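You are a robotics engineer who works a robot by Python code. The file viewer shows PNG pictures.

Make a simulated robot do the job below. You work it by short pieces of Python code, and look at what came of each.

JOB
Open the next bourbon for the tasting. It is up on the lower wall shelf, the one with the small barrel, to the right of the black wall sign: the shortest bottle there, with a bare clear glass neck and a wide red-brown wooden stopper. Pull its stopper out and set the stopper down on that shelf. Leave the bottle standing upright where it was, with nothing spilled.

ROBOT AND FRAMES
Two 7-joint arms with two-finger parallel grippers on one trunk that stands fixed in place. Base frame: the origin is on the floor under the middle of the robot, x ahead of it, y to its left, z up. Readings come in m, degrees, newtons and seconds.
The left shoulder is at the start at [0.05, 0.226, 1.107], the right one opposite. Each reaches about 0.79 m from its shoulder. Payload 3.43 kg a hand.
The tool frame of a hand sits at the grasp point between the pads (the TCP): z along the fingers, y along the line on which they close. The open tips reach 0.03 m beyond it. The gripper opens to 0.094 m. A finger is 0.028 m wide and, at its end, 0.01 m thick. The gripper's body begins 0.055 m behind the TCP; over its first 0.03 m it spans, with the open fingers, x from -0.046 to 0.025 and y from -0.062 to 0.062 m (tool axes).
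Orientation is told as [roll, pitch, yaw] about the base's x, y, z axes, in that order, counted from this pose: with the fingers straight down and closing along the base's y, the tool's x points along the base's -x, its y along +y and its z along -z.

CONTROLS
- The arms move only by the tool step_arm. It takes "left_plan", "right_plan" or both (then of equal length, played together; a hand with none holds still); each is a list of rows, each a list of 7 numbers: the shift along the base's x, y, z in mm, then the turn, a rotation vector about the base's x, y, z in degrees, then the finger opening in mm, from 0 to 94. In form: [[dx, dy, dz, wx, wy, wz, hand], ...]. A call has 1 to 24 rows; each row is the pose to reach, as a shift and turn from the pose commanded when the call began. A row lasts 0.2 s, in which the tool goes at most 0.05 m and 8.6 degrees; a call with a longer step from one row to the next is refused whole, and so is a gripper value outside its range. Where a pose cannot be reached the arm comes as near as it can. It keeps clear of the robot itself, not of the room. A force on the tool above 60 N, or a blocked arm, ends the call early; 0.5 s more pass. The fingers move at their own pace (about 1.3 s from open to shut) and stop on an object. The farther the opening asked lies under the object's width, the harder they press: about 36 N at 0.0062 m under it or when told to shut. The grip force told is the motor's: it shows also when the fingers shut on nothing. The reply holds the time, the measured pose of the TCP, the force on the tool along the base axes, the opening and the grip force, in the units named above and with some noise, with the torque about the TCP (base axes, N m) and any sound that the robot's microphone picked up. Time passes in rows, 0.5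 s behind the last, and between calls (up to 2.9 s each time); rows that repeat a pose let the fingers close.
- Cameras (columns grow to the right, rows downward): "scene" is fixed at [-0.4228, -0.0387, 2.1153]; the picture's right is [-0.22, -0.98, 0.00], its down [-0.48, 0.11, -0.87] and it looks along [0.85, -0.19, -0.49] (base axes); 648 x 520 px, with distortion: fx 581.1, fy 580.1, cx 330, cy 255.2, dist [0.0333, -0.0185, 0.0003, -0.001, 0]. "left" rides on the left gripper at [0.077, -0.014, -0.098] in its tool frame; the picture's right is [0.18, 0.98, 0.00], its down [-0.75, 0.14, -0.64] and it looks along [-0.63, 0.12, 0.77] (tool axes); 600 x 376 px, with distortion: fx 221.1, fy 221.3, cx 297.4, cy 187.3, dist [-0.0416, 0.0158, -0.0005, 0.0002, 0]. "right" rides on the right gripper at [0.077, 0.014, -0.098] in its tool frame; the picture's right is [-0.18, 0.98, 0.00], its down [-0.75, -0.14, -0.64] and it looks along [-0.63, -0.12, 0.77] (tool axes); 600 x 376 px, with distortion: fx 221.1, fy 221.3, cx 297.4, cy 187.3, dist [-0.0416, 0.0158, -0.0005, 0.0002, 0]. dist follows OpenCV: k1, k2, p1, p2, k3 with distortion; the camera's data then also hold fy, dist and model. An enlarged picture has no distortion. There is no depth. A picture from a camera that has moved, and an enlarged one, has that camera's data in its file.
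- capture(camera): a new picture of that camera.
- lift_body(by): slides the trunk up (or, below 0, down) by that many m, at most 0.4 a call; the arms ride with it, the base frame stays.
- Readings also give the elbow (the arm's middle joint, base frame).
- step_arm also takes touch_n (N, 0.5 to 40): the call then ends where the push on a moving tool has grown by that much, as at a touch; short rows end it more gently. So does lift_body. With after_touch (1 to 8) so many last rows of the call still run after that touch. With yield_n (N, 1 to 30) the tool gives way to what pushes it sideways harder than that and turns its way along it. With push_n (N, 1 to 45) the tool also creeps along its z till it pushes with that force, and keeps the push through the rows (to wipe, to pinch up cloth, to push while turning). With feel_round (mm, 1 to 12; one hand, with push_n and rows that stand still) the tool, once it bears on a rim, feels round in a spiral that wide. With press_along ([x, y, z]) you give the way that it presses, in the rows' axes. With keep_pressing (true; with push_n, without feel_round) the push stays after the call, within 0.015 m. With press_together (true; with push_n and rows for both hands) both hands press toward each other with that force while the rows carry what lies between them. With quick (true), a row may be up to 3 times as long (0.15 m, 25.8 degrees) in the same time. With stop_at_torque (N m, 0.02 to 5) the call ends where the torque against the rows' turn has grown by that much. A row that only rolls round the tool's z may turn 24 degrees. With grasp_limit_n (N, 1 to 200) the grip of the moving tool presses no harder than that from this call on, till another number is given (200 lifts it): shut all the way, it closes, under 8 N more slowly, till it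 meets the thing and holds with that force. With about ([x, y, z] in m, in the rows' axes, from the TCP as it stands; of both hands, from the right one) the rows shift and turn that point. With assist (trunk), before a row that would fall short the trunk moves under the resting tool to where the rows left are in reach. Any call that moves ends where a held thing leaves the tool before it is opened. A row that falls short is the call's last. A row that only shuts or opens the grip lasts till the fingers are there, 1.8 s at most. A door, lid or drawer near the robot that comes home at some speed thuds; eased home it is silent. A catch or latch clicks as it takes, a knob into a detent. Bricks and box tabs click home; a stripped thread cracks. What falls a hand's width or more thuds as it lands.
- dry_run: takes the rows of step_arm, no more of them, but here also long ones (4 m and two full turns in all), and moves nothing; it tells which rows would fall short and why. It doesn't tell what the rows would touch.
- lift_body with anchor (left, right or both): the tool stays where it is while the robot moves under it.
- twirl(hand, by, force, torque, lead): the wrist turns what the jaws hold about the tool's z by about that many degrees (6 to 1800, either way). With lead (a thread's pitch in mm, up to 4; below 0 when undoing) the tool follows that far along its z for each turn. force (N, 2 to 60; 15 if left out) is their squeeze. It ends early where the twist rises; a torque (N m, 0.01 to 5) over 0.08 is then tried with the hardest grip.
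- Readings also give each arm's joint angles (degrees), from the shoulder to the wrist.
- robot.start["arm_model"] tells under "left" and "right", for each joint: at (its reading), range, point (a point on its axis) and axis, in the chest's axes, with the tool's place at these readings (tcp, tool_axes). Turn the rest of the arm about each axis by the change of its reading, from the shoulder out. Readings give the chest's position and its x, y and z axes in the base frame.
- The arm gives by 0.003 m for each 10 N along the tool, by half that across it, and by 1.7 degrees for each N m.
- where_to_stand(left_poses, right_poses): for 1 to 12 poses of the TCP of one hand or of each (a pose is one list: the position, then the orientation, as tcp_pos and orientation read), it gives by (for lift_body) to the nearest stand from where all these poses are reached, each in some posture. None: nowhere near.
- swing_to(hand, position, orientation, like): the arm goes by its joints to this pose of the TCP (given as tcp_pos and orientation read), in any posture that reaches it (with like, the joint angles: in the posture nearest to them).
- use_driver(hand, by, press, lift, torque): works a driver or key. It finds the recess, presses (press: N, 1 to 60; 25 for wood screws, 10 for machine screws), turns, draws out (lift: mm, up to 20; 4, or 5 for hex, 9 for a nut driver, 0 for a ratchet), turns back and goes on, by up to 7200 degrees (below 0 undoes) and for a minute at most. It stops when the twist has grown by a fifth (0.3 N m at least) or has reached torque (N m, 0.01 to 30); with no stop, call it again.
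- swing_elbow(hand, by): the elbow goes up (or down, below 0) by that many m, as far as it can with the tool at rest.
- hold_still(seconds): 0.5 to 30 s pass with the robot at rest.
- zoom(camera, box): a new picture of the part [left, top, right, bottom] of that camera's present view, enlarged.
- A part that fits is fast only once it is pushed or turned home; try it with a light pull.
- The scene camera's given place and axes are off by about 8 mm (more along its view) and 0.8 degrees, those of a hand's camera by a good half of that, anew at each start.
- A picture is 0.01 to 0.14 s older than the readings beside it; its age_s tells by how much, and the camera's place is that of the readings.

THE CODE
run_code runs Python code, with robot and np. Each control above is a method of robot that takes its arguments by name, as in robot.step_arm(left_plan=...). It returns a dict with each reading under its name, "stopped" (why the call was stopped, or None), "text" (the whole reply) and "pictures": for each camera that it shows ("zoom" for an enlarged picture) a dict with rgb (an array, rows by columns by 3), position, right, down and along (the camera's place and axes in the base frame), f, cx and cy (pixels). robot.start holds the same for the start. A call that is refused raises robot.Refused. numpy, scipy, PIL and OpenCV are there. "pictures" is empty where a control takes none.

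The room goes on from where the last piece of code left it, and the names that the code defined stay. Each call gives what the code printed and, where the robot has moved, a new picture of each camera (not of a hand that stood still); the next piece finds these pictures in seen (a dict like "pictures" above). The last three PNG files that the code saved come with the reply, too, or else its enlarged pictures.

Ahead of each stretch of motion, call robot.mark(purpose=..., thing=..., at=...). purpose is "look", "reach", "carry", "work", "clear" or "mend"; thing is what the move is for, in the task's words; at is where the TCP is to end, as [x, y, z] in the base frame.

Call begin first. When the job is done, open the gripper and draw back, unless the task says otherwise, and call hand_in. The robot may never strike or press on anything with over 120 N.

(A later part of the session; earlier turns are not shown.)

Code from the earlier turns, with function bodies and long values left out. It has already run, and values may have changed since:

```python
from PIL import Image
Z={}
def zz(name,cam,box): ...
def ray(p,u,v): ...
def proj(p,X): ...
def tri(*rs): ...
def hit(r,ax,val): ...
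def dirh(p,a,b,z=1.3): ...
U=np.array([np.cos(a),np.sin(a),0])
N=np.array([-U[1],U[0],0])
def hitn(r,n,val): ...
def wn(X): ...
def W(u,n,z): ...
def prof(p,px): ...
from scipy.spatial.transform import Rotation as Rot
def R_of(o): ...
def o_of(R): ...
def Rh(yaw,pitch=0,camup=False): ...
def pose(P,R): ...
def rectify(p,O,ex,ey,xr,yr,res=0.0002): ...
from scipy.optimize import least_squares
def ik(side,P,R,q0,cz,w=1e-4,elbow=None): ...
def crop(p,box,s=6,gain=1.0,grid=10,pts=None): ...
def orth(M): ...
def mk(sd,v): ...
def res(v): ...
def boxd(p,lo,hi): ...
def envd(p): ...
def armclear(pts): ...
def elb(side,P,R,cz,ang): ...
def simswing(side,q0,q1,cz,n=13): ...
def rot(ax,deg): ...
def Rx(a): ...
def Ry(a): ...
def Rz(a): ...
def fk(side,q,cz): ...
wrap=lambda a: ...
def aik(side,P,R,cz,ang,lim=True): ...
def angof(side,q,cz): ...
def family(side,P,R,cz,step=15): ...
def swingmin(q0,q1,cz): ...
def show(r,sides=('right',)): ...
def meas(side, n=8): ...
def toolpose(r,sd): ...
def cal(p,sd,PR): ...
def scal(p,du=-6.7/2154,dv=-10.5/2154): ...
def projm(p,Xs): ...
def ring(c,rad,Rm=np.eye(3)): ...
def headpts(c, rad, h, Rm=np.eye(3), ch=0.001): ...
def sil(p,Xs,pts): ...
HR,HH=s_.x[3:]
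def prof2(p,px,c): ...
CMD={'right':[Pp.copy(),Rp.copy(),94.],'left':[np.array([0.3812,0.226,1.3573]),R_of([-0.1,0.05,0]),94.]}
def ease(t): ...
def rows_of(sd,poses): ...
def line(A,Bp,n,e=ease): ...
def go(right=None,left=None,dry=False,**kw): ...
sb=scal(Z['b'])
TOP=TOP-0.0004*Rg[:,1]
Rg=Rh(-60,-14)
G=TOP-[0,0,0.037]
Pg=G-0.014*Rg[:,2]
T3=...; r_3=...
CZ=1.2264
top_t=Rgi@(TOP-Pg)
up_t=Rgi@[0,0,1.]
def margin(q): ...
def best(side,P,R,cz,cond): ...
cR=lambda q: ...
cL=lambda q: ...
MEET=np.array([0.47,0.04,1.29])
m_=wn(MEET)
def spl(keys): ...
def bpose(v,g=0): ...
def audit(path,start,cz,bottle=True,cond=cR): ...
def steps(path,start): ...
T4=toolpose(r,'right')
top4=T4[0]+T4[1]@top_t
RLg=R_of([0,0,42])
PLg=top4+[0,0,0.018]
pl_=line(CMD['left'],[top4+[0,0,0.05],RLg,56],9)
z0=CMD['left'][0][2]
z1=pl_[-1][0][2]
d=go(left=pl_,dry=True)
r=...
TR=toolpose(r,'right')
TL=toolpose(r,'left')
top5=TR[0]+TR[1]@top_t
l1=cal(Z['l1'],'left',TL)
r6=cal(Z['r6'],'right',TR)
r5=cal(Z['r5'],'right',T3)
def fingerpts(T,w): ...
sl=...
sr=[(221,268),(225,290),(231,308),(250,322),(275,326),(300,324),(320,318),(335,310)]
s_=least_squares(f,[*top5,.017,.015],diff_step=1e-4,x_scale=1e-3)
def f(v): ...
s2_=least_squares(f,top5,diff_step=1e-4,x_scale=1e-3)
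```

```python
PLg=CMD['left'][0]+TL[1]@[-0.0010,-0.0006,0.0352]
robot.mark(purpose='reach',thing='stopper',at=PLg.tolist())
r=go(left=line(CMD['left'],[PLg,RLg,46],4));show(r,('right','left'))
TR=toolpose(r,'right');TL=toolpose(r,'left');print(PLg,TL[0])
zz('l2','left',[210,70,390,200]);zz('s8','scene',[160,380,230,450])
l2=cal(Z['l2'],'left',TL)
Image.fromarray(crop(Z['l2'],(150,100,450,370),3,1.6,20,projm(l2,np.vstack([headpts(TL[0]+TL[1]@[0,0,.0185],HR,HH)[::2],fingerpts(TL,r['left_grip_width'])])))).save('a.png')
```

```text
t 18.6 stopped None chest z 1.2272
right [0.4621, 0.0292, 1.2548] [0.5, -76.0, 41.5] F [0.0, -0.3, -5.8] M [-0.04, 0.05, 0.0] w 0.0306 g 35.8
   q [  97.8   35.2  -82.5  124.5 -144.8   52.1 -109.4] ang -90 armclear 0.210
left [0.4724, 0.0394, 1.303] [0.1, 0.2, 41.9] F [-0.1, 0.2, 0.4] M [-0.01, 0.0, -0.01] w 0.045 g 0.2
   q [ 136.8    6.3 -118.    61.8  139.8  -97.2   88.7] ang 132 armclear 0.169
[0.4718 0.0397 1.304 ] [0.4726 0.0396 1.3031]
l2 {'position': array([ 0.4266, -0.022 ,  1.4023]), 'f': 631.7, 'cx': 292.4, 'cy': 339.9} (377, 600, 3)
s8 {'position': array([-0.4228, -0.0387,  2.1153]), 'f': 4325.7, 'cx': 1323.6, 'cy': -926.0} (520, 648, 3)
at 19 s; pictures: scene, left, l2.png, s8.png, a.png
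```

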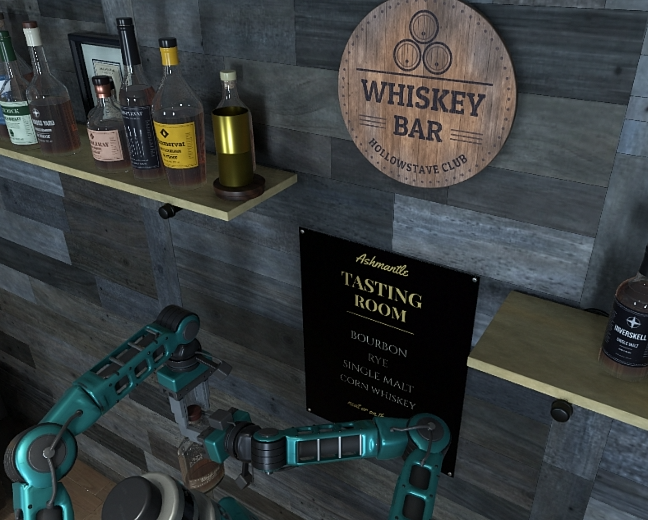

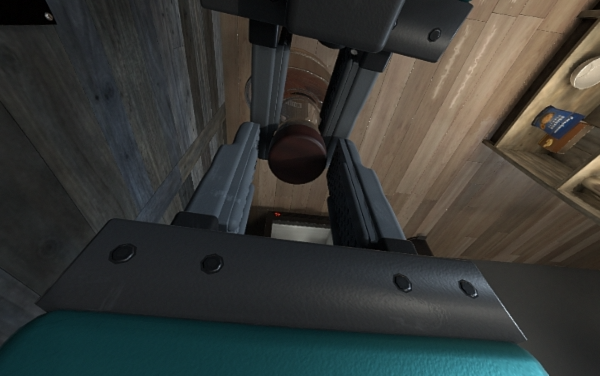

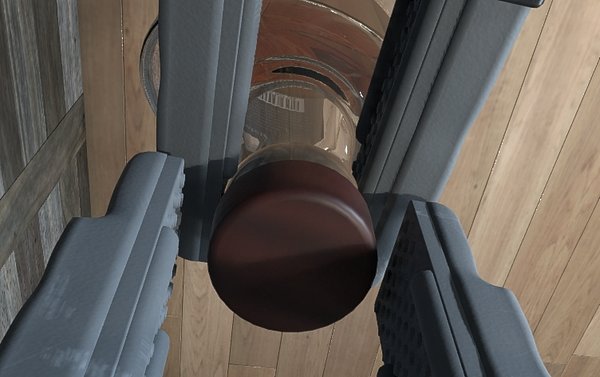

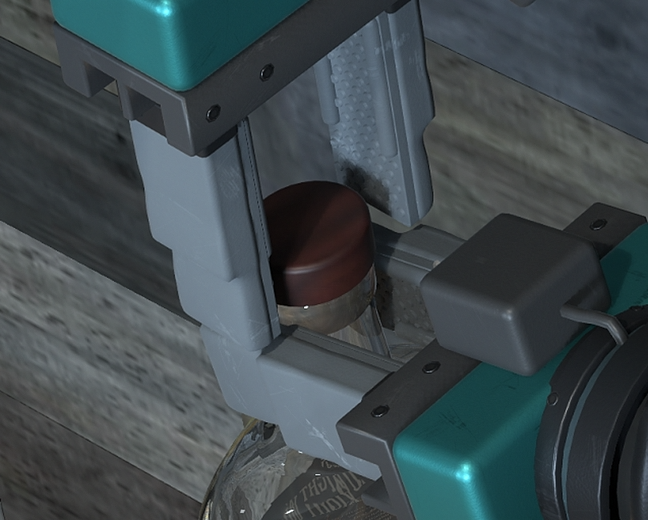

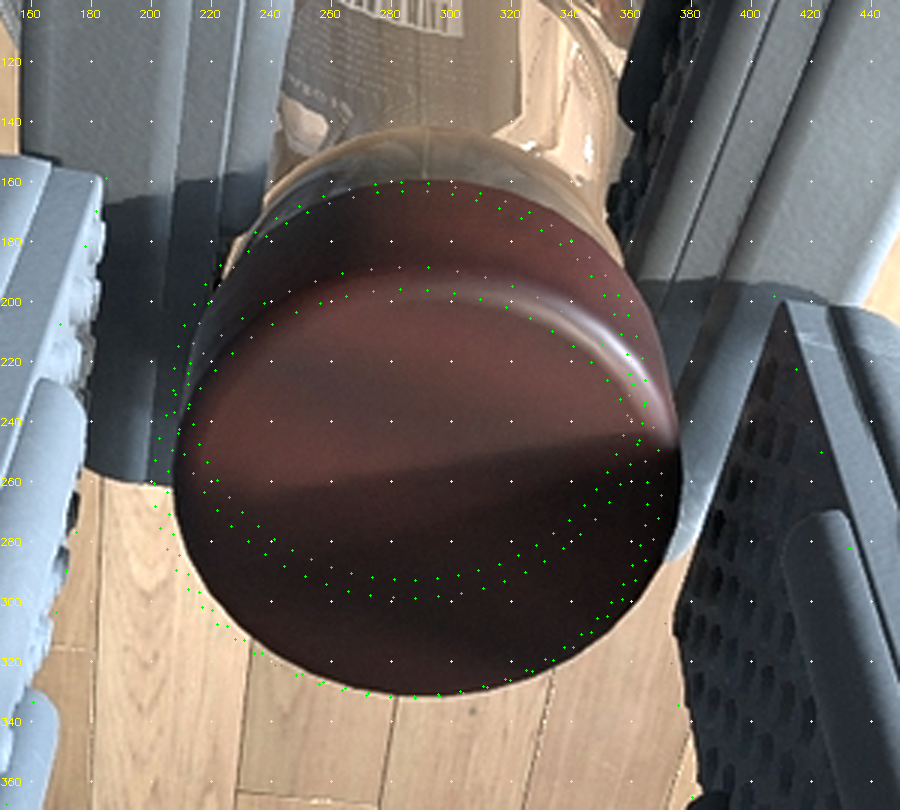

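```python
PLg=PLg+0.001*RLg[:,1]
r=go(left=[[PLg,RLg,42],[PLg,RLg,0]]);show(r,('right','left'))
zz('l3','left',[210,70,390,200])
if 0.029<r['left_grip_width']<0.036 and not r['stopped']:
    robot.mark(purpose='work',thing='stopper',at=(PLg+[0,0,.035]).tolist())
    dz=[0.5,1.5,3,4.8,6.8,9,11.5,14,16.5,19,22,26,31,35];tw=[2,5,8,11,14,16.5,18.5,20,21,22,22,22,22,22]
    r=go(left=[[PLg+[0,0,a/1000],R_of([0,0,42-b]),0] for a,b in zip(dz,tw)]);show(r,('right','left'));print(r['text'])
    zz('l4','left',[210,70,390,200]);zz('r7','right',[220,110,400,250]);zz('s9','scene',[160,375,230,445])
```

```text
t 19.7 stopped None chest z 1.2272
right [0.4621, 0.0293, 1.2547] [0.4, -76.0, 41.6] F [-0.1, 0.9, -5.6] M [-0.07, 0.04, 0.0] w 0.0306 g 35.6
   q [  97.9   35.2  -82.5  124.5 -144.8   52.  -109.4] ang -90 armclear 0.210
left [0.4723, 0.0401, 1.3047] [0.0, 0.0, 41.9] F [0.2, -0.3, 0.2] M [0.01, 0.02, -0.01] w 0.0321 g 35.9
   q [ 137.     6.7 -117.9   62.5  139.7  -96.9   88.9] ang 132 armclear 0.171
l3 {'position': array([ 0.424 , -0.0222,  1.4019]), 'f': 631.7, 'cx': 292.4, 'cy': 339.9} (377, 600, 3)
t 23.0 stopped None chest z 1.2267
right [0.4616, 0.0308, 1.2563] [0.6, -76.1, 41.4] F [0.0, -0.6, -5.8] M [0.01, 0.05, 0.0] w 0.0297 g 35.9
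   q [  98.    35.3  -82.4  124.6 -144.6   52.1 -109.4] ang -90 armclear 0.210
left [0.4718, 0.0412, 1.3391] [-0.2, 0.0, 20.2] F [-0.5, 1.1, 0.2] M [0.03, -0.01, 0.01] w 0.0322 g 36.1
   q [ 136.3    4.8 -112.6   54.1  136.9 -104.5   66.2] ang 128 armclear 0.156
t: 23.0
left_tcp_pos: [0.4718, 0.0412, 1.3391]
left_orientation: [-0.2, 0.0, 20.2]
left_contact_force: [-0.5, 1.1, 0.2]
left_moment: [0.03, -0.01, 0.01]
left_grip_width: 0.0322
left_grasp_force: 36.1
left_joint angles: [136.3, 4.8, -112.6, 54.1, 136.9, -104.5, 66.2]
left_elbow: [0.2654, 0.2325, 1.4416]
right_tcp_pos: [0.4616, 0.0308, 1.2563]
right_orientation: [0.6, -76.1, 41.4]
right_contact_force: [0.0, -0.6, -5.8]
right_moment: [0.01, 0.05, 0.0]
right_grip_width: 0.0297
right_grasp_force: 35.9
right_joint angles: [98.0, 35.3, -82.4, 124.6, -144.6, 52.1, -109.4]
right_elbow: [0.3052, -0.3858, 1.2648]
left joints allow a turn about the tool's z of: [240.0, -120.0]
trunk travel left (down, up): [-0.255, 0.012]
chest position: [0.0006, -0.0001, 1.2267]
chest axes: [[1.0, 0.0, -0.0005], [0.0, 1.0, 0.0], [0.0005, 0.0, 1.0]]
heard: pop
l4 {'position': array([ 0.4047, -0.    ,  1.437 ]), 'f': 631.7, 'cx': 292.4, 'cy': 339.9} (377, 600, 3)
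r7 {'position': array([ 0.3674, -0.0342,  1.2054]), 'f': 588.3, 'cx': 265.8, 'cy': 207.9} (377, 600, 3)
s9 {'position': array([-0.4228, -0.0387,  2.1153]), 'f': 4330.8, 'cx': 1324.8, 'cy': -890.5} (520, 648, 3)
at 23 s; pictures: scene, left, l4.png, r7.png, s9.png
```

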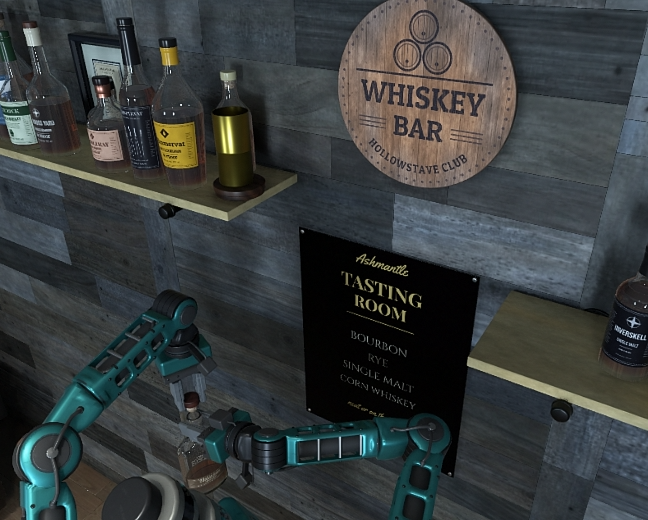

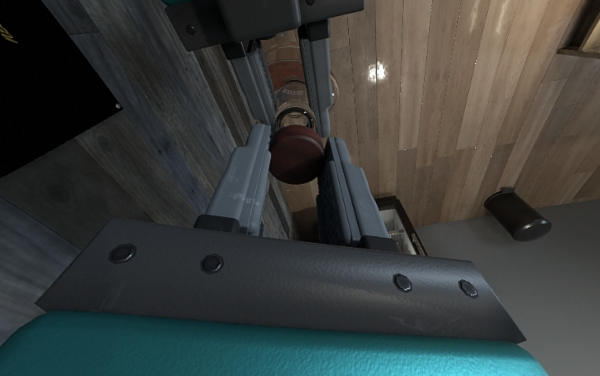

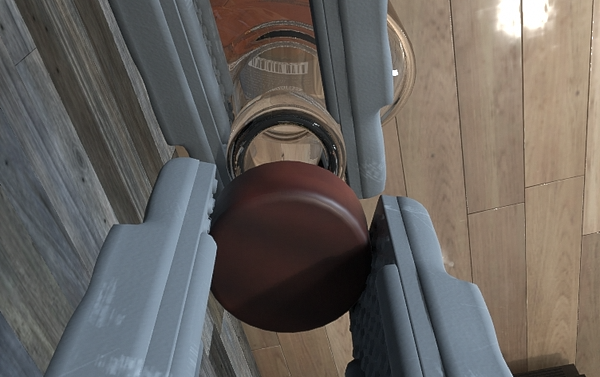

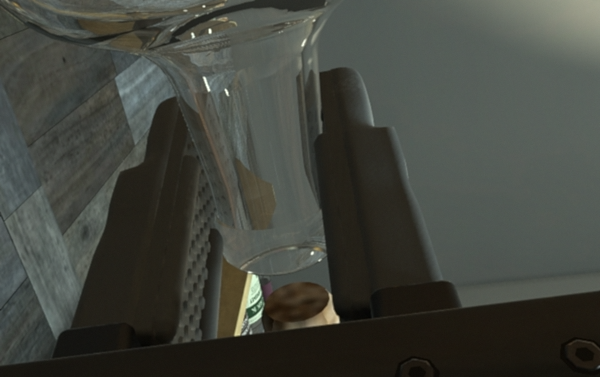

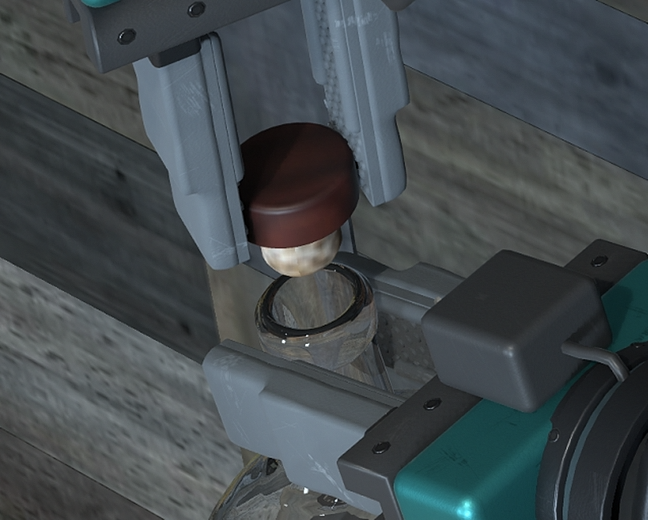

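```python
r_6=r
print(r_3['pictures'].keys())
now=robot.capture(camera='right')['pictures']['right']
if 'right' in r_3['pictures']:
    Image.fromarray(np.vstack([crop(r_3['pictures']['right'],(150,0,380,130),4,2),crop(now,(150,0,380,130),4,2)])).save('a.png')
Image.fromarray(np.hstack([crop(Z['r5'],(120,0,360,300),2,2.5,20),crop(Z['r7'],(120,0,360,300),2,2.5,20)])).save('b.png')
zz('s10','scene',[140,360,260,500]);
```

```text
dict_keys([])
s10 {'position': array([-0.4228, -0.0387,  2.1153]), 'f': 2169.2, 'cx': 806.3, 'cy': -390.1} (520, 648, 3)
at 23 s; pictures: b.png, s10.png
```

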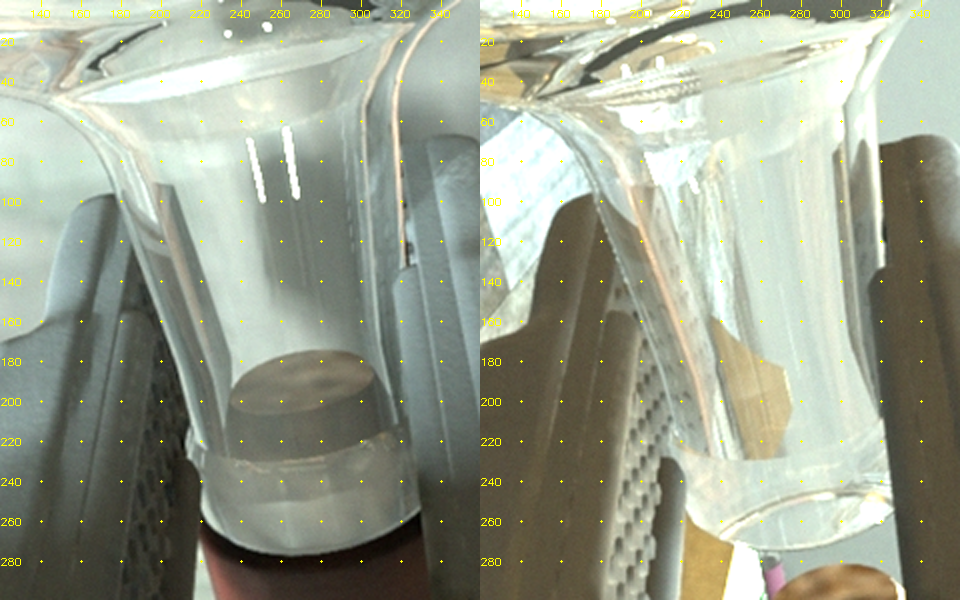

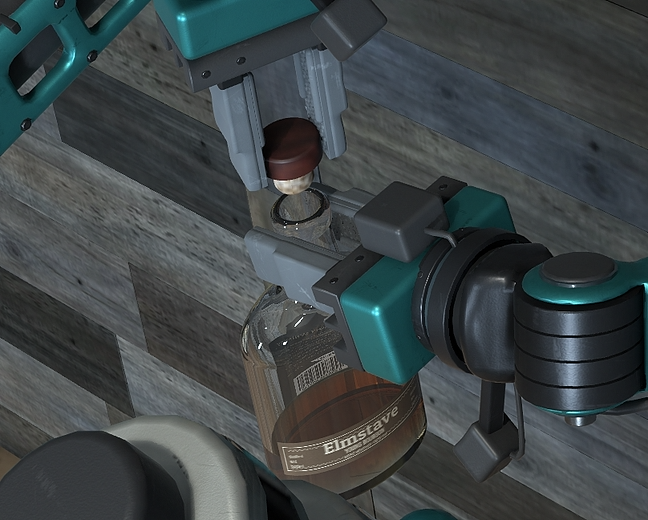

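```python
import os;print(sorted(os.listdir('.')))
Image.fromarray(np.vstack([crop(Z['s7'],(235,340,435,500),4,2),crop(Z['s10'],(235,340,435,500),4,2)])).save('a.png')
Image.fromarray(np.vstack([crop(Z['r3'],(150,20,470,290),3,2,20),crop(Z['b'],(150,230,470,460),3,2,20)])).save('b.png')
zz('r8','right',[150,0,380,140]);
```

```text
['.link', '.mark', '.new', '.shown', 'a.png', 'b.png', 'body.png', 'bot.png', 'c.png', 'f1.png', 'f2.png', 'l1.png', 'l2.png', 'l3.png', 'l4.png', 'lsign.png', 'now.json', 'pads.png', 'pics', 'printed.txt', 'r1.png', 'r2.png', 'r3.png', 'r4.png', 'r5.png', 'r6.png', 'r7.png', 'rsign.png', 's1.png', 's10.png', 's2.png', 's3.png', 's4.png', 's5.png', 's6.png', 's7.png', 's8.png', 's9.png', 'sign.png', 'tips.png', 'top.png', 'up.png']
r8 {'position': array([ 0.3674, -0.0342,  1.2054]), 'f': 561.9, 'cx': 385.0, 'cy': 492.5} (377, 600, 3)
at 23 s; pictures: a.png, b.png, r8.png
```

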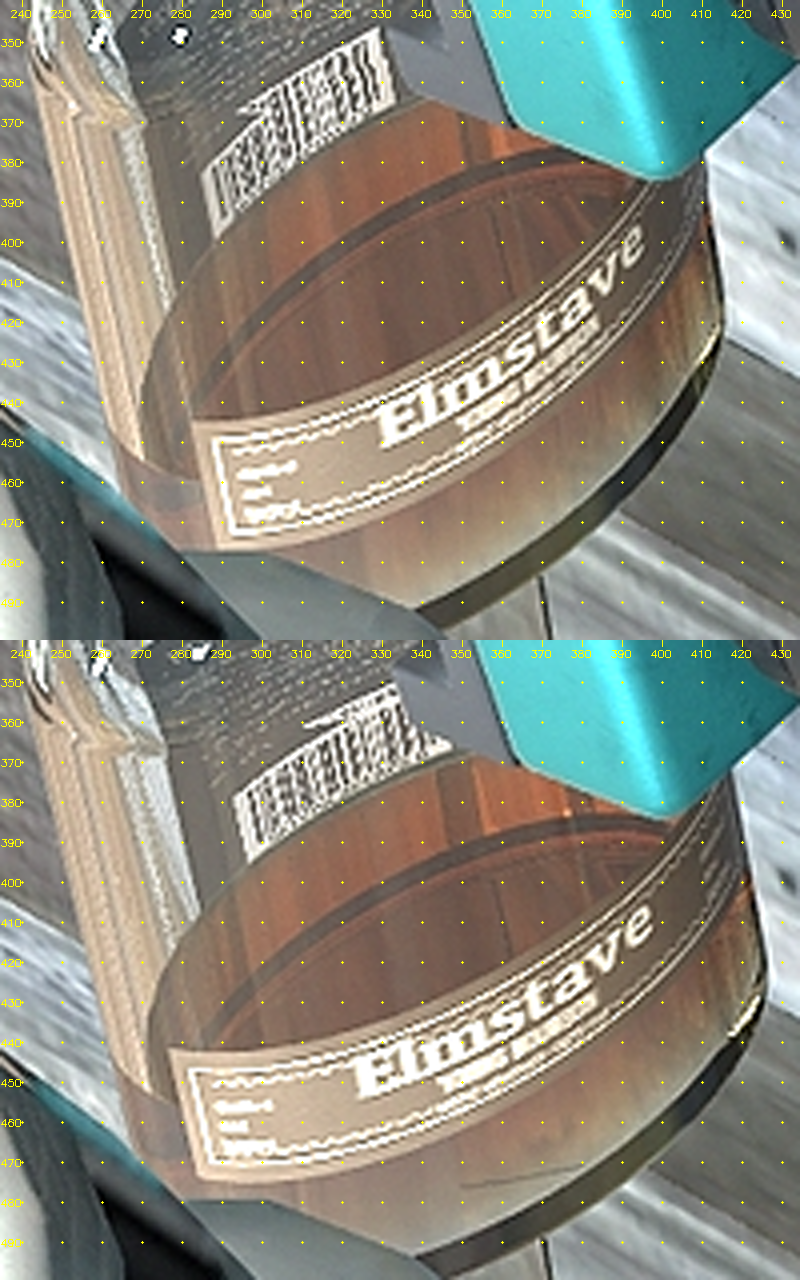

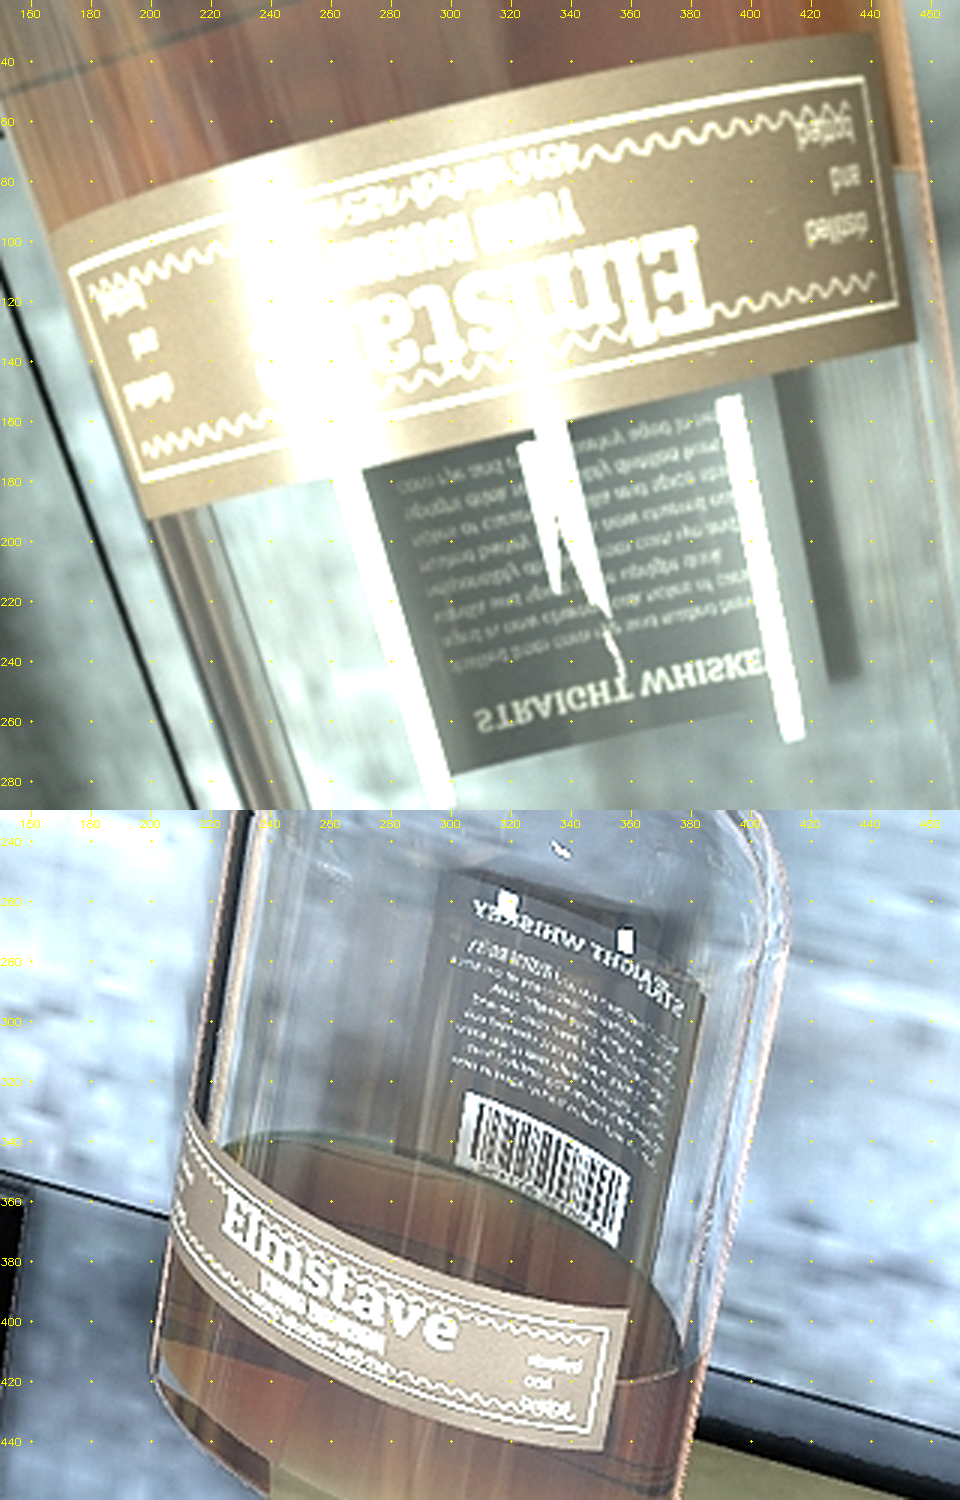

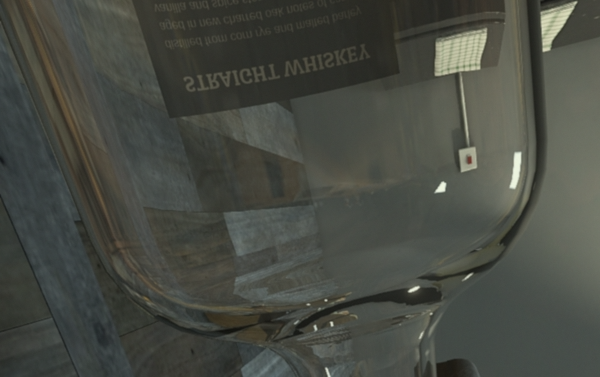

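```python
r3c=Z['r3c']
RT=tri(ray(sb,352,402),ray(r3c,197,180));RB=tri(ray(sb,346,436.5),ray(r3c,173,110));Eb=tri(ray(sb,224,368),ray(r3c,381,95));ee=tri(ray(sb,297,404),ray(r3c,246,141))
BL1=tri(ray(sb,385,289),ray(r3c,301,278));BL2=hit(ray(r3c,426,247),2,BL1[0][2])
LT=hit(ray(r3c,448,121),2,RT[0][2]);LB=hit(ray(r3c,437,46),2,RB[0][2])
for nm,v in dict(RT=RT[0],RB=RB[0],Eb=Eb[0],ee=ee[0],BL1=BL1[0],BL2=BL2,LT=LT,LB=LB).items():print(nm,(wn(v)-wn(TOP)).round(4))
mir=lambda v:W(*(wn(TOP)+(wn(v)-wn(TOP))*[-1,1,1]))
LT=hitn(ray(r3c,448,121),N,wn(RT[0])[1]);LB=hitn(ray(r3c,437,46),N,wn(RB[0])[1]);print(wn(LT)-wn(TOP),wn(LB)-wn(TOP))
F3=np.array([LT,LB,ee[0],Eb[0]]);K3=np.array([BL1[0],BL2])
o7=np.array([(288.5,448.5),(293,472.5),(391.5,401),(330.5,452)]);o10=np.array([(282.3,446.8),(287,469),(393,410.5),(324.5,453.5)])
TR=toolpose(r_6,'right');camg=cal(now,'right',(Pg,Rg))
def tofull(p,px):
    o,d=ray(p,*px);return proj(now,o+d)
k0=np.array([(226,44),(311,30)]);k1=np.array([tofull(Z['r8'],(169,118)),tofull(Z['r8'],(399,72))]);print(k1,projm(camg,K3))
lipc=TOP-[0,0,.0145];r5g=cal(Z['r5'],'right',(Pg,Rg))
def mv(X,v):return (X-G)@Rot.from_rotvec(v[:3]).as_matrix().T+G+v[3:]
def tom(X):return ((X-Pg)@Rg)@TR[1].T+TR[0]
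def f(v):
    a=projm(Z['s10'],tom(mv(F3,v)))-projm(Z['s10'],tom(F3))-(o10-o7)
    b=projm(camg,mv(K3,v))-projm(camg,K3)-(k1-k0)
    c=projm(r5g,mv(lipc[None],v))-projm(r5g,lipc[None])-[2,-2]
    return np.r_[a.ravel()/.7,b.ravel()/1.,c.ravel()/1.5,v[3:]/.001]
s_=least_squares(f,np.zeros(6),x_scale=1e-2);print(np.degrees(s_.x[:3]),s_.x[3:],s_.fun.round(1));SL=s_.x.copy()
print('sd',np.degrees(np.sqrt(np.diag(np.linalg.inv(s_.jac.T@s_.jac)))[:3]))
upn=Rot.from_rotvec(SL[:3]).apply([0,0,1]);print('up in u,n',wn(upn))
```

```text
RT [ 0.0332 -0.0294 -0.1544]
RB [ 0.0336 -0.0292 -0.1734]
Eb [-0.0299 -0.0149 -0.1643]
ee [ 0.0093 -0.0315 -0.1616]
BL1 [ 0.0319  0.0102 -0.1147]
BL2 [-0.0079  0.0463 -0.1147]
LT [-0.0484 -0.0128 -0.1544]
LB [-0.0423  0.003  -0.1734]
[-0.0547 -0.0294 -0.154 ] [-0.0546 -0.0292 -0.1698]
[[214.029   42.5022]
 [302.8483  24.5682]] [[227.322   44.9341]
 [308.8832  33.5983]]
[ 1.2961  1.0634 -6.2173] [-0.     -0.0014 -0.0004] [-3.2  3.6 -2.4  6.6  1.7 -6.4  5.7 -0.8  4.5  0.3 -0.8  4.6 -3.1 -1.7
 -0.  -1.4 -0.4]
sd [0.554  0.2374 0.3501]
up in u,n [0.0049 0.0288 0.9996]
at 23 s; pictures: none, as the robot has not moved
```

```python
def mirror(X,hd):
    s=np.array([-np.sin(np.radians(hd)),np.cos(np.radians(hd)),0]);return X-2*((X-TOP)@s)*s
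for hd in(-58,-62,-66,-70,-74):
    LT,LB,BL2=mirror(RT[0],hd),mirror(RB[0],hd),mirror(BL1[0],hd)
    F3=np.array([LT,LB,ee[0],Eb[0]]);K3=np.array([BL1[0],BL2])
    e7=o7-projm(Z['s7'],tom(F3))
    s_=least_squares(f,np.zeros(6),x_scale=1e-2)
    print(hd,proj(r3c,LT).round(),proj(r3c,LB).round(),proj(r3c,BL2).round(),proj(sb,BL2).round(),e7.round().ravel());print('    ',np.degrees(s_.x[:3]),s_.x[3:],s_.fun.round(1))
```

```text
-58 [435. 124.] [423.  43.] [440. 253.] [276. 248.] [-11.  -2.  -9.  -2.  10.   4.  10.   6.]
     [-0.9912  1.0634 -9.9445] [-0.0005  0.0016 -0.0019] [-1.9  1.5 -1.3  2.8  1.1 -2.4  1.9 -0.6  0.2 -0.4 -1.7  3.6  0.1 -1.
 -0.5  1.6 -1.9]
-62 [445. 123.] [435.  43.] [435. 253.] [285. 248.] [ 0. -0.  2.  0. 10.  4. 10.  6.]
     [-0.7102  1.0149 -9.9956] [-0.0004  0.0015 -0.0018] [-1.2  0.1 -0.5  1.7  0.6 -1.3  1.3  0.4  0.6 -0.8 -1.7  3.7  0.2 -1.1
 -0.4  1.5 -1.8]
-66 [453. 121.] [443.  44.] [428. 253.] [295. 248.] [10.  3. 12.  3. 10.  4. 10.  6.]
     [-0.3898  0.9197 -9.8663] [-0.0002  0.0014 -0.0017] [-0.2 -1.1  0.4  0.8 -0.1 -0.3  0.6  1.3  1.3 -1.1 -1.4  3.9  0.2 -1.2
 -0.2  1.4 -1.7]
-70 [458. 121.] [448.  45.] [420. 253.] [305. 248.] [19.  7. 21.  7. 10.  4. 10.  6.]
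     [-0.1037  0.7574 -9.5268] [-0.0001  0.0012 -0.0016] [ 1.  -2.   1.5  0.1 -1.   0.2 -0.1  2.1  2.3 -1.5 -0.9  3.9 -0.  -1.3
 -0.1  1.2 -1.6]
-74 [460. 121.] [450.  48.] [411. 254.] [315. 249.] [27. 12. 28. 13. 10.  4. 10.  6.]
     [ 0.0672  0.5178 -8.971 ] [-0.      0.001  -0.0016] [ 2.3 -2.7  2.7 -0.4 -2.   0.4 -0.8  2.7  3.3 -1.8 -0.2  3.9 -0.4 -1.4
 -0.   1.  -1.6]
at 23 s; pictures: none, as the robot has not moved
```

```python
Rs=Rot.from_rotvec(np.radians([-0.25,0.6,-9.9])).as_matrix()
Rret=Rs.T@Rg;Gt=Rg.T@(G-Pg);Gret=G+0.003*U+[0,0,0.001];Pret=Gret-Rret@Gt;print(Pret,o_of(Rret),Rret[:,2])
bot_t=((np.array([TOP+0.046*np.cos(t)*Rh(-65)[:,1]+0.029*np.sin(t)*Rh(-65)[:,2]+[0,0,dz] for t in np.linspace(0,6.28,16) for dz in(-.208,-.15,-.085)]+[TOP+[.016*np.cos(t),.016*np.sin(t),-.0145] for t in np.linspace(0,6.28,8)])-G)@Rs.T+G-Pg)@Rg
def leftd(p,PR=None):
    P,R=PR or CMD['left'][:2];q=(np.atleast_2d(p)-P)@R
    def bx(lo,hi):return np.linalg.norm(np.maximum(np.maximum(np.array(lo)-q,q-np.array(hi)),0),axis=1)
    return np.minimum.reduce([bx([-.017,-.032,-.055],[.017,.032,.033]),bx([-.01,-.01,.03],[.01,.01,.05]),bx([-.05,-.062,-.24],[.05,.062,-.055]),bx([0,-.035,-.135],[.105,.01,-.075])]).min()
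HP2=np.vstack([[[x,y,z] for x in(-.046,.025) for y in(-.06,0,.06) for z in(-.06,-.12,-.18,-.23)],[[x,y,.03] for x in(-.014,.014) for y in(-.027,.027)],[[.1,.015,-.08],[.1,.015,-.12]]])
def audit(path,start,cz,bottle=True,cond=cR):
    prev=start
    for P,R,g in path:
        fe=[(ang,armclear(fk('right',q,cz)[2]),margin(q),q) for ang in range(-140,11,5) for q in aik('right',P,R,cz,ang) if cond(q)]
        s='%3.0fmm %4.1fd'%(1000*np.linalg.norm(P-prev[0]),np.degrees(Rot.from_matrix(R@prev[1].T).magnitude()));prev=(P,R)
        if bottle:s+=' bot %.3f L%.3f'%(envd(bot_t@R.T+P).min(),leftd(bot_t@R.T+P))
        s+=' hand %.3f L%.3f'%(envd(HP2@R.T+P).min(),leftd(HP2@R.T+P))
        if fe:b=max(fe,key=lambda t:t[2]);s+=' ang %d..%d min %.3f best %d c%.3f m%.0f %s'%(fe[0][0],fe[-1][0],min(t[1] for t in fe),b[0],b[1],b[2],b[3].round())
        print(s)
keys=np.array([[0,*MEET,42],[5,0.445,-0.07,1.305,36],[10,0.425,-0.15,1.50,20],[15,0.41,-0.27,1.69,-12],[20,0.375,-0.465,1.744,-42],[24,*(Gret+[0,0,.037+.008]),-50]])
sp=spl(keys);dR=Rot.from_matrix(Rh(-50,-14).T@Rret).as_rotvec()
back=[]
for i in range(1,25):
    v=sp(i);R=Rh(v[3],-14)@Rot.from_rotvec(dR*ease(min(1,i/15))).as_matrix();back.append([v[:3]-[0,0,.037]-R@Gt,R,0])
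audit(back,CMD['right'],CZ)
```

```text
[ 0.3562 -0.5537  1.6955] [  2.6455 -76.1244 -52.6675] [ 0.6248 -0.7431 -0.2396]
  9mm  0.3d bot 0.330 L0.013 hand 0.286 L0.030 ang -130..-15 min 0.094 best -95 c0.212 m18 [ 104.   37.  -88.  126. -145.   50. -105.]
 22mm  0.9d bot 0.324 L0.011 hand 0.287 L0.024 ang -130..-15 min 0.084 best -105 c0.169 m15 [ 117.   41. -101.  129. -147.   44.  -95.]
 29mm  1.4d bot 0.311 L0.027 hand 0.262 L0.026 ang -130..-15 min 0.079 best -115 c0.123 m12 [ 132.   43. -116.  132. -151.   38.  -83.]
 30mm  1.6d bot 0.296 L0.043 hand 0.237 L0.042 ang -125..-10 min 0.088 best -120 c0.100 m9 [ 143.   45. -127.  135. -154.   34.  -76.]
 24mm  1.8d bot 0.285 L0.064 hand 0.216 L0.055 ang -130..-10 min 0.068 best -120 c0.078 m7 [ 150.   49. -132.  137. -152.   32.  -76.]
 25mm  2.1d bot 0.277 L0.079 hand 0.194 L0.065 ang -130..-10 min 0.054 best -125 c0.054 m6 [ 161.   47. -140.  138. -151.   28.  -72.]
 40mm  2.8d bot 0.267 L0.072 hand 0.166 L0.069 ang -125..-5 min 0.053 best -115 c0.063 m8 [ 160.   54. -130.  136. -127.   33.  -96.]
 49mm  3.3d bot 0.231 L0.067 hand 0.143 L0.052 ang -115..-15 min 0.058 best -105 c0.081 m13 [ 154.   58. -113.  131. -110.   44. -112.]
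 52mm  3.8d bot 0.199 L0.060 hand 0.135 L0.066 ang -110..-25 min 0.060 best -95 c0.093 m19 [ 144.   58.  -94.  125. -102.   57. -121.]
 47mm  4.1d bot 0.181 L0.073 hand 0.126 L0.084 ang -105..-30 min 0.057 best -90 c0.087 m26 [ 144.   56.  -86.  118.  -98.   66. -125.]
 46mm  5.1d bot 0.176 L0.092 hand 0.130 L0.105 ang -105..-35 min 0.053 best -80 c0.082 m34 [ 136.   52.  -72.  110. -100.   79. -128.]
 49mm  6.3d bot 0.179 L0.113 hand 0.143 L0.128 ang -100..-40 min 0.052 best -80 c0.072 m28 [ 142.   48.  -73.  101. -100.   85. -131.]
 48mm  7.0d bot 0.178 L0.137 hand 0.163 L0.154 ang -100..-45 min 0.060 best -80 c0.070 m23 [ 147.   43.  -75.   91. -103.   91. -134.]
 44mm  7.1d bot 0.193 L0.164 hand 0.175 L0.179 ang -100..-45 min 0.067 best -80 c0.075 m19 [ 151.   39.  -76.   81. -106.   96. -138.]
 36mm  6.6d bot 0.180 L0.194 hand 0.183 L0.200 ang -100..-45 min 0.071 best -80 c0.083 m16 [ 154.   36.  -79.   73. -110.   98. -141.]
 37mm  6.6d bot 0.150 L0.230 hand 0.167 L0.227 ang -95..-45 min 0.074 best -75 c0.086 m14 [ 155.   34.  -78.   67. -116.  101. -145.]
 43mm  7.0d bot 0.115 L0.273 hand 0.146 L0.261 ang -90..-35 min 0.076 best -70 c0.090 m12 [ 156.   33.  -79.   61. -122.  103. -149.]
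 44mm  6.7d bot 0.078 L0.319 hand 0.125 L0.298 ang -85..-30 min 0.077 best -65 c0.093 m12 [ 158.   33.  -81.   55. -127.  102. -153.]
 42mm  5.7d bot 0.045 L0.363 hand 0.104 L0.325 ang -80..-30 min 0.078 best -55 c0.089 m13 [ 156.   32.  -77.   49. -136.  102. -158.]
 34mm  4.0d bot 0.021 L0.399 hand 0.085 L0.344 ang -80..-30 min 0.076 best -55 c0.090 m11 [ 159.   33.  -83.   44. -135.   99. -160.]
 32mm  2.9d bot 0.015 L0.432 hand 0.066 L0.360 ang -75..-25 min 0.070 best -50 c0.083 m10 [ 159.   33.  -83.   41. -139.   97. -162.]
 32mm  2.6d bot 0.013 L0.465 hand 0.045 L0.374 ang -75..-25 min 0.066 best -50 c0.080 m8 [ 160.   34.  -88.   37. -138.   93. -164.]
 25mm  1.8d bot 0.010 L0.490 hand 0.028 L0.386 ang -80..-25 min 0.063 best -55 c0.080 m8 [ 162.   34.  -97.   34. -132.   89. -164.]
 10mm  0.7d bot 0.009 L0.500 hand 0.022 L0.392 ang -80..-25 min 0.063 best -55 c0.079 m7 [ 162.   34.  -98.   32. -132.   88. -165.]
at 23 s; pictures: none, as the robot has not moved
```

```python
e_=wn(Gret+[0,0,.037+.008])
keys=np.array([[1.5,*m_,42],[9,-0.28,0.385,1.54,25],[15,-0.11,0.50,1.705,-11],[19.8,0.07,0.585,TOP[2]+.02,-42],[24,*e_,-50]])
sp=spl(keys);back=[]
for i in range(1,25):
    v=sp(max(i,1.5));R=Rh(v[3],-14)@Rot.from_rotvec(dR*ease(min(1,i/15))).as_matrix();back.append([W(*v[:3])-[0,0,.037]-R@Gt,R,0])
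PL2=np.array([0.44,0.175,1.355]);RL2=R_of([0,0,20])
lp=line(CMD['left'],[PL2,RL2,0],7);lp+=[lp[-1]]*17
print(steps(back,CMD['right']),steps(lp,CMD['left']))
print([round(min(leftd(bot_t@b[1].T+b[0],l[:2]),leftd(HP2@b[1].T+b[0],l[:2])),3) for b,l in zip(back,lp)])
audit(back,CMD['right'],CZ)
print(go(back,lp,dry=True))
print(best('left',PL2,RL2,CZ,cL))
for yaw in(30,45,60):
    R=Rh(yaw,0);print(best('right',PL2-[0,0,.05]-.015*R[:,2],R,CZ,cR))
```

```text
(np.float64(0.047878943197805966), np.float64(7.586716997336303)) (np.float64(0.02959932134102958), np.float64(0.0))
[np.float64(0.015), np.float64(0.015), np.float64(0.022), np.float64(0.035), np.float64(0.062), np.float64(0.083), np.float64(0.097), np.float64(0.111), np.float64(0.13), np.float64(0.153), np.float64(0.181), np.float64(0.212), np.float64(0.24), np.float64(0.272), np.float64(0.305), np.float64(0.337), np.float64(0.367), np.float64(0.391), np.float64(0.408), np.float64(0.425), np.float64(0.445), np.float64(0.465), np.float64(0.481), np.float64(0.488)]
  0mm  0.0d bot 0.332 L0.014 hand 0.286 L0.032 ang -130..-15 min 0.099 best -90 c0.210 m19 [  98.   35.  -83.  125. -144.   52. -109.]
  2mm  0.1d bot 0.330 L0.011 hand 0.284 L0.030 ang -130..-15 min 0.098 best -95 c0.213 m19 [ 104.   36.  -88.  125. -145.   50. -105.]
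 17mm  0.9d bot 0.313 L0.000 hand 0.269 L0.018 ang -135..-15 min 0.089 best -105 c0.168 m20 [ 117.   36.  -98.  124. -143.   45.  -97.]
 31mm  1.6d bot 0.284 L0.000 hand 0.243 L0.000 ang -140..-15 min 0.080 best -125 c0.086 m21 [ 140.   32. -117.  123. -143.   34.  -80.]
 41mm  2.2d bot 0.245 L0.000 hand 0.211 L0.000 ang -140..-10 min 0.077 best -125 c0.078 m23 [ 145.   34. -116.  121. -130.   33.  -89.]
 46mm  2.7d bot 0.202 L0.000 hand 0.180 L0.000 ang -140..-10 min 0.077 best -115 c0.087 m27 [ 141.   38. -104.  117. -115.   41. -106.]
 48mm  3.0d bot 0.160 L0.000 hand 0.157 L0.000 ang -140..-10 min 0.078 best -105 c0.098 m32 [ 135.   40.  -91.  112. -108.   52. -118.]
 46mm  3.3d bot 0.125 L0.000 hand 0.125 L0.000 ang -135..-10 min 0.079 best -95 c0.105 m38 [ 130.   38.  -78.  106. -106.   63. -125.]
 40mm  3.3d bot 0.102 L0.000 hand 0.100 L0.010 ang -130..-15 min 0.077 best -85 c0.113 m42 [ 126.   36.  -67.  101. -107.   73. -130.]
 39mm  4.1d bot 0.093 L0.015 hand 0.094 L0.033 ang -130..-20 min 0.074 best -85 c0.095 m39 [ 131.   36.  -68.   95. -105.   76. -132.]
 44mm  5.4d bot 0.104 L0.044 hand 0.099 L0.061 ang -125..-25 min 0.072 best -85 c0.080 m34 [ 136.   35.  -70.   90. -104.   80. -134.]
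 46mm  6.3d bot 0.111 L0.077 hand 0.115 L0.094 ang -120..-25 min 0.071 best -85 c0.071 m28 [ 142.   35.  -73.   83. -104.   84. -137.]
 47mm  6.8d bot 0.132 L0.114 hand 0.142 L0.131 ang -115..-30 min 0.072 best -80 c0.072 m25 [ 144.   33.  -71.   76. -108.   90. -140.]
 45mm  6.9d bot 0.164 L0.152 hand 0.174 L0.163 ang -110..-25 min 0.074 best -80 c0.077 m21 [ 149.   32.  -75.   70. -109.   93. -143.]
 41mm  6.5d bot 0.167 L0.190 hand 0.167 L0.194 ang -105..-25 min 0.077 best -75 c0.080 m18 [ 150.   31.  -74.   65. -114.   97. -146.]
 41mm  6.9d bot 0.151 L0.230 hand 0.151 L0.227 ang -100..-30 min 0.079 best -75 c0.089 m15 [ 155.   31.  -79.   60. -116.   98. -148.]
 45mm  7.6d bot 0.121 L0.275 hand 0.135 L0.264 ang -95..-30 min 0.081 best -70 c0.093 m14 [ 156.   31.  -80.   56. -122.  100. -151.]
 44mm  7.3d bot 0.080 L0.320 hand 0.120 L0.299 ang -90..-30 min 0.083 best -65 c0.098 m12 [ 158.   31.  -81.   51. -128.  101. -154.]
 40mm  6.0d bot 0.046 L0.363 hand 0.106 L0.326 ang -85..-30 min 0.084 best -55 c0.094 m13 [ 157.   30.  -77.   46. -138.  102. -159.]
 33mm  3.8d bot 0.024 L0.398 hand 0.090 L0.345 ang -80..-30 min 0.081 best -55 c0.095 m11 [ 159.   31.  -83.   43. -136.   99. -160.]
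 33mm  2.8d bot 0.018 L0.432 hand 0.069 L0.361 ang -75..-25 min 0.074 best -50 c0.087 m9 [ 159.   33.  -83.   40. -139.   97. -163.]
 33mm  2.4d bot 0.014 L0.465 hand 0.047 L0.375 ang -75..-25 min 0.068 best -50 c0.082 m8 [ 160.   34.  -88.   37. -138.   93. -164.]
 25mm  1.6d bot 0.011 L0.490 hand 0.029 L0.387 ang -80..-25 min 0.064 best -55 c0.081 m8 [ 162.   34.  -97.   33. -132.   89. -164.]
 10mm  0.6d bot 0.009 L0.500 hand 0.022 L0.392 ang -80..-25 min 0.063 best -55 c0.079 m7 [ 162.   34.  -98.   32. -132.   88. -165.]
every row is in reach
((np.float64(13.229258305500181), 130, array([ 151.,   23., -129.,   72.,  143., -102.,   55.])), 5)
((np.float64(14.761268447606824), -150, array([ 144.,   -7., -115.,  110., -149.,   63.,  -49.])), 5)
None
((np.float64(14.500595106206845), -50, array([  67.,    4.,  -53.,  111., -149.,   51., -146.])), 8)
at 23 s; pictures: scene
```

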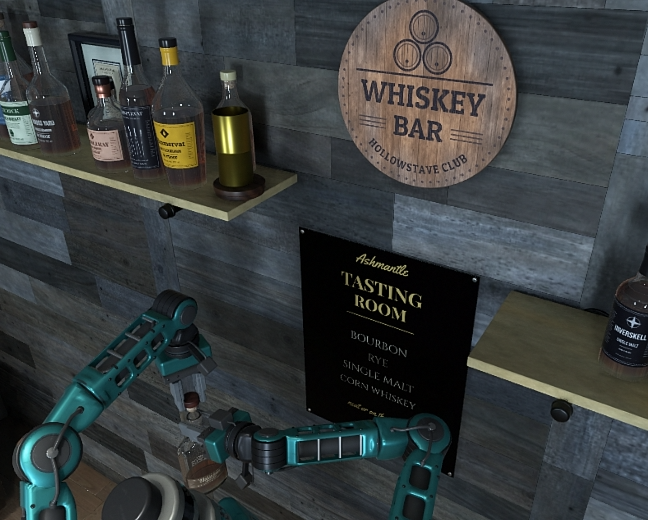

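```python
robot.mark(purpose='carry',thing='bourbon bottle',at=Pret.tolist())
r=go(back,lp);show(r,('right','left'));print(r['text'][-120:]);print(back[-1][0])
zz('s11','scene',[470,180,580,320]);
Image.fromarray(np.hstack([Z['b']['rgb'][:,150:480],Z['s11']['rgb'][:,150:480]])).resize((1320,1040),Image.BICUBIC).save('a.png')
```

```text
t 28.8 stopped None chest z 1.2272
right [0.3557, -0.5534, 1.703] [3.5, -76.2, -53.6] F [0.8, 0.2, -4.9] M [0.02, 0.03, 0.02] w 0.0296 g 35.6
   q [ 161.8   34.6  -95.    32.9 -133.9   88.7 -164.5] ang -53 armclear 0.077
left [0.4393, 0.1756, 1.3538] [-0.2, 0.0, 20.2] F [-0.1, -0.8, 0.0] M [0.0, 0.01, 0.0] w 0.0321 g 35.7
   q [ 144.2   26.9 -116.3   72.7  134.3 -106.3   61.2] ang 118 armclear 0.266

chest position: [0.0005, -0.0005, 1.2272]
chest axes: [[1.0, 0.0, -0.0003], [0.0, 1.0, 0.0004], [0.0003, -0.0004, 1.0]]
[ 0.3562 -0.5537  1.7035]
s11 {'position': array([-0.4228, -0.0387,  2.1153]), 'f': 2156.5, 'cx': -397.4, 'cy': 279.1} (520, 648, 3)
at 29 s; pictures: scene, right, left, s11.png, a.png
```

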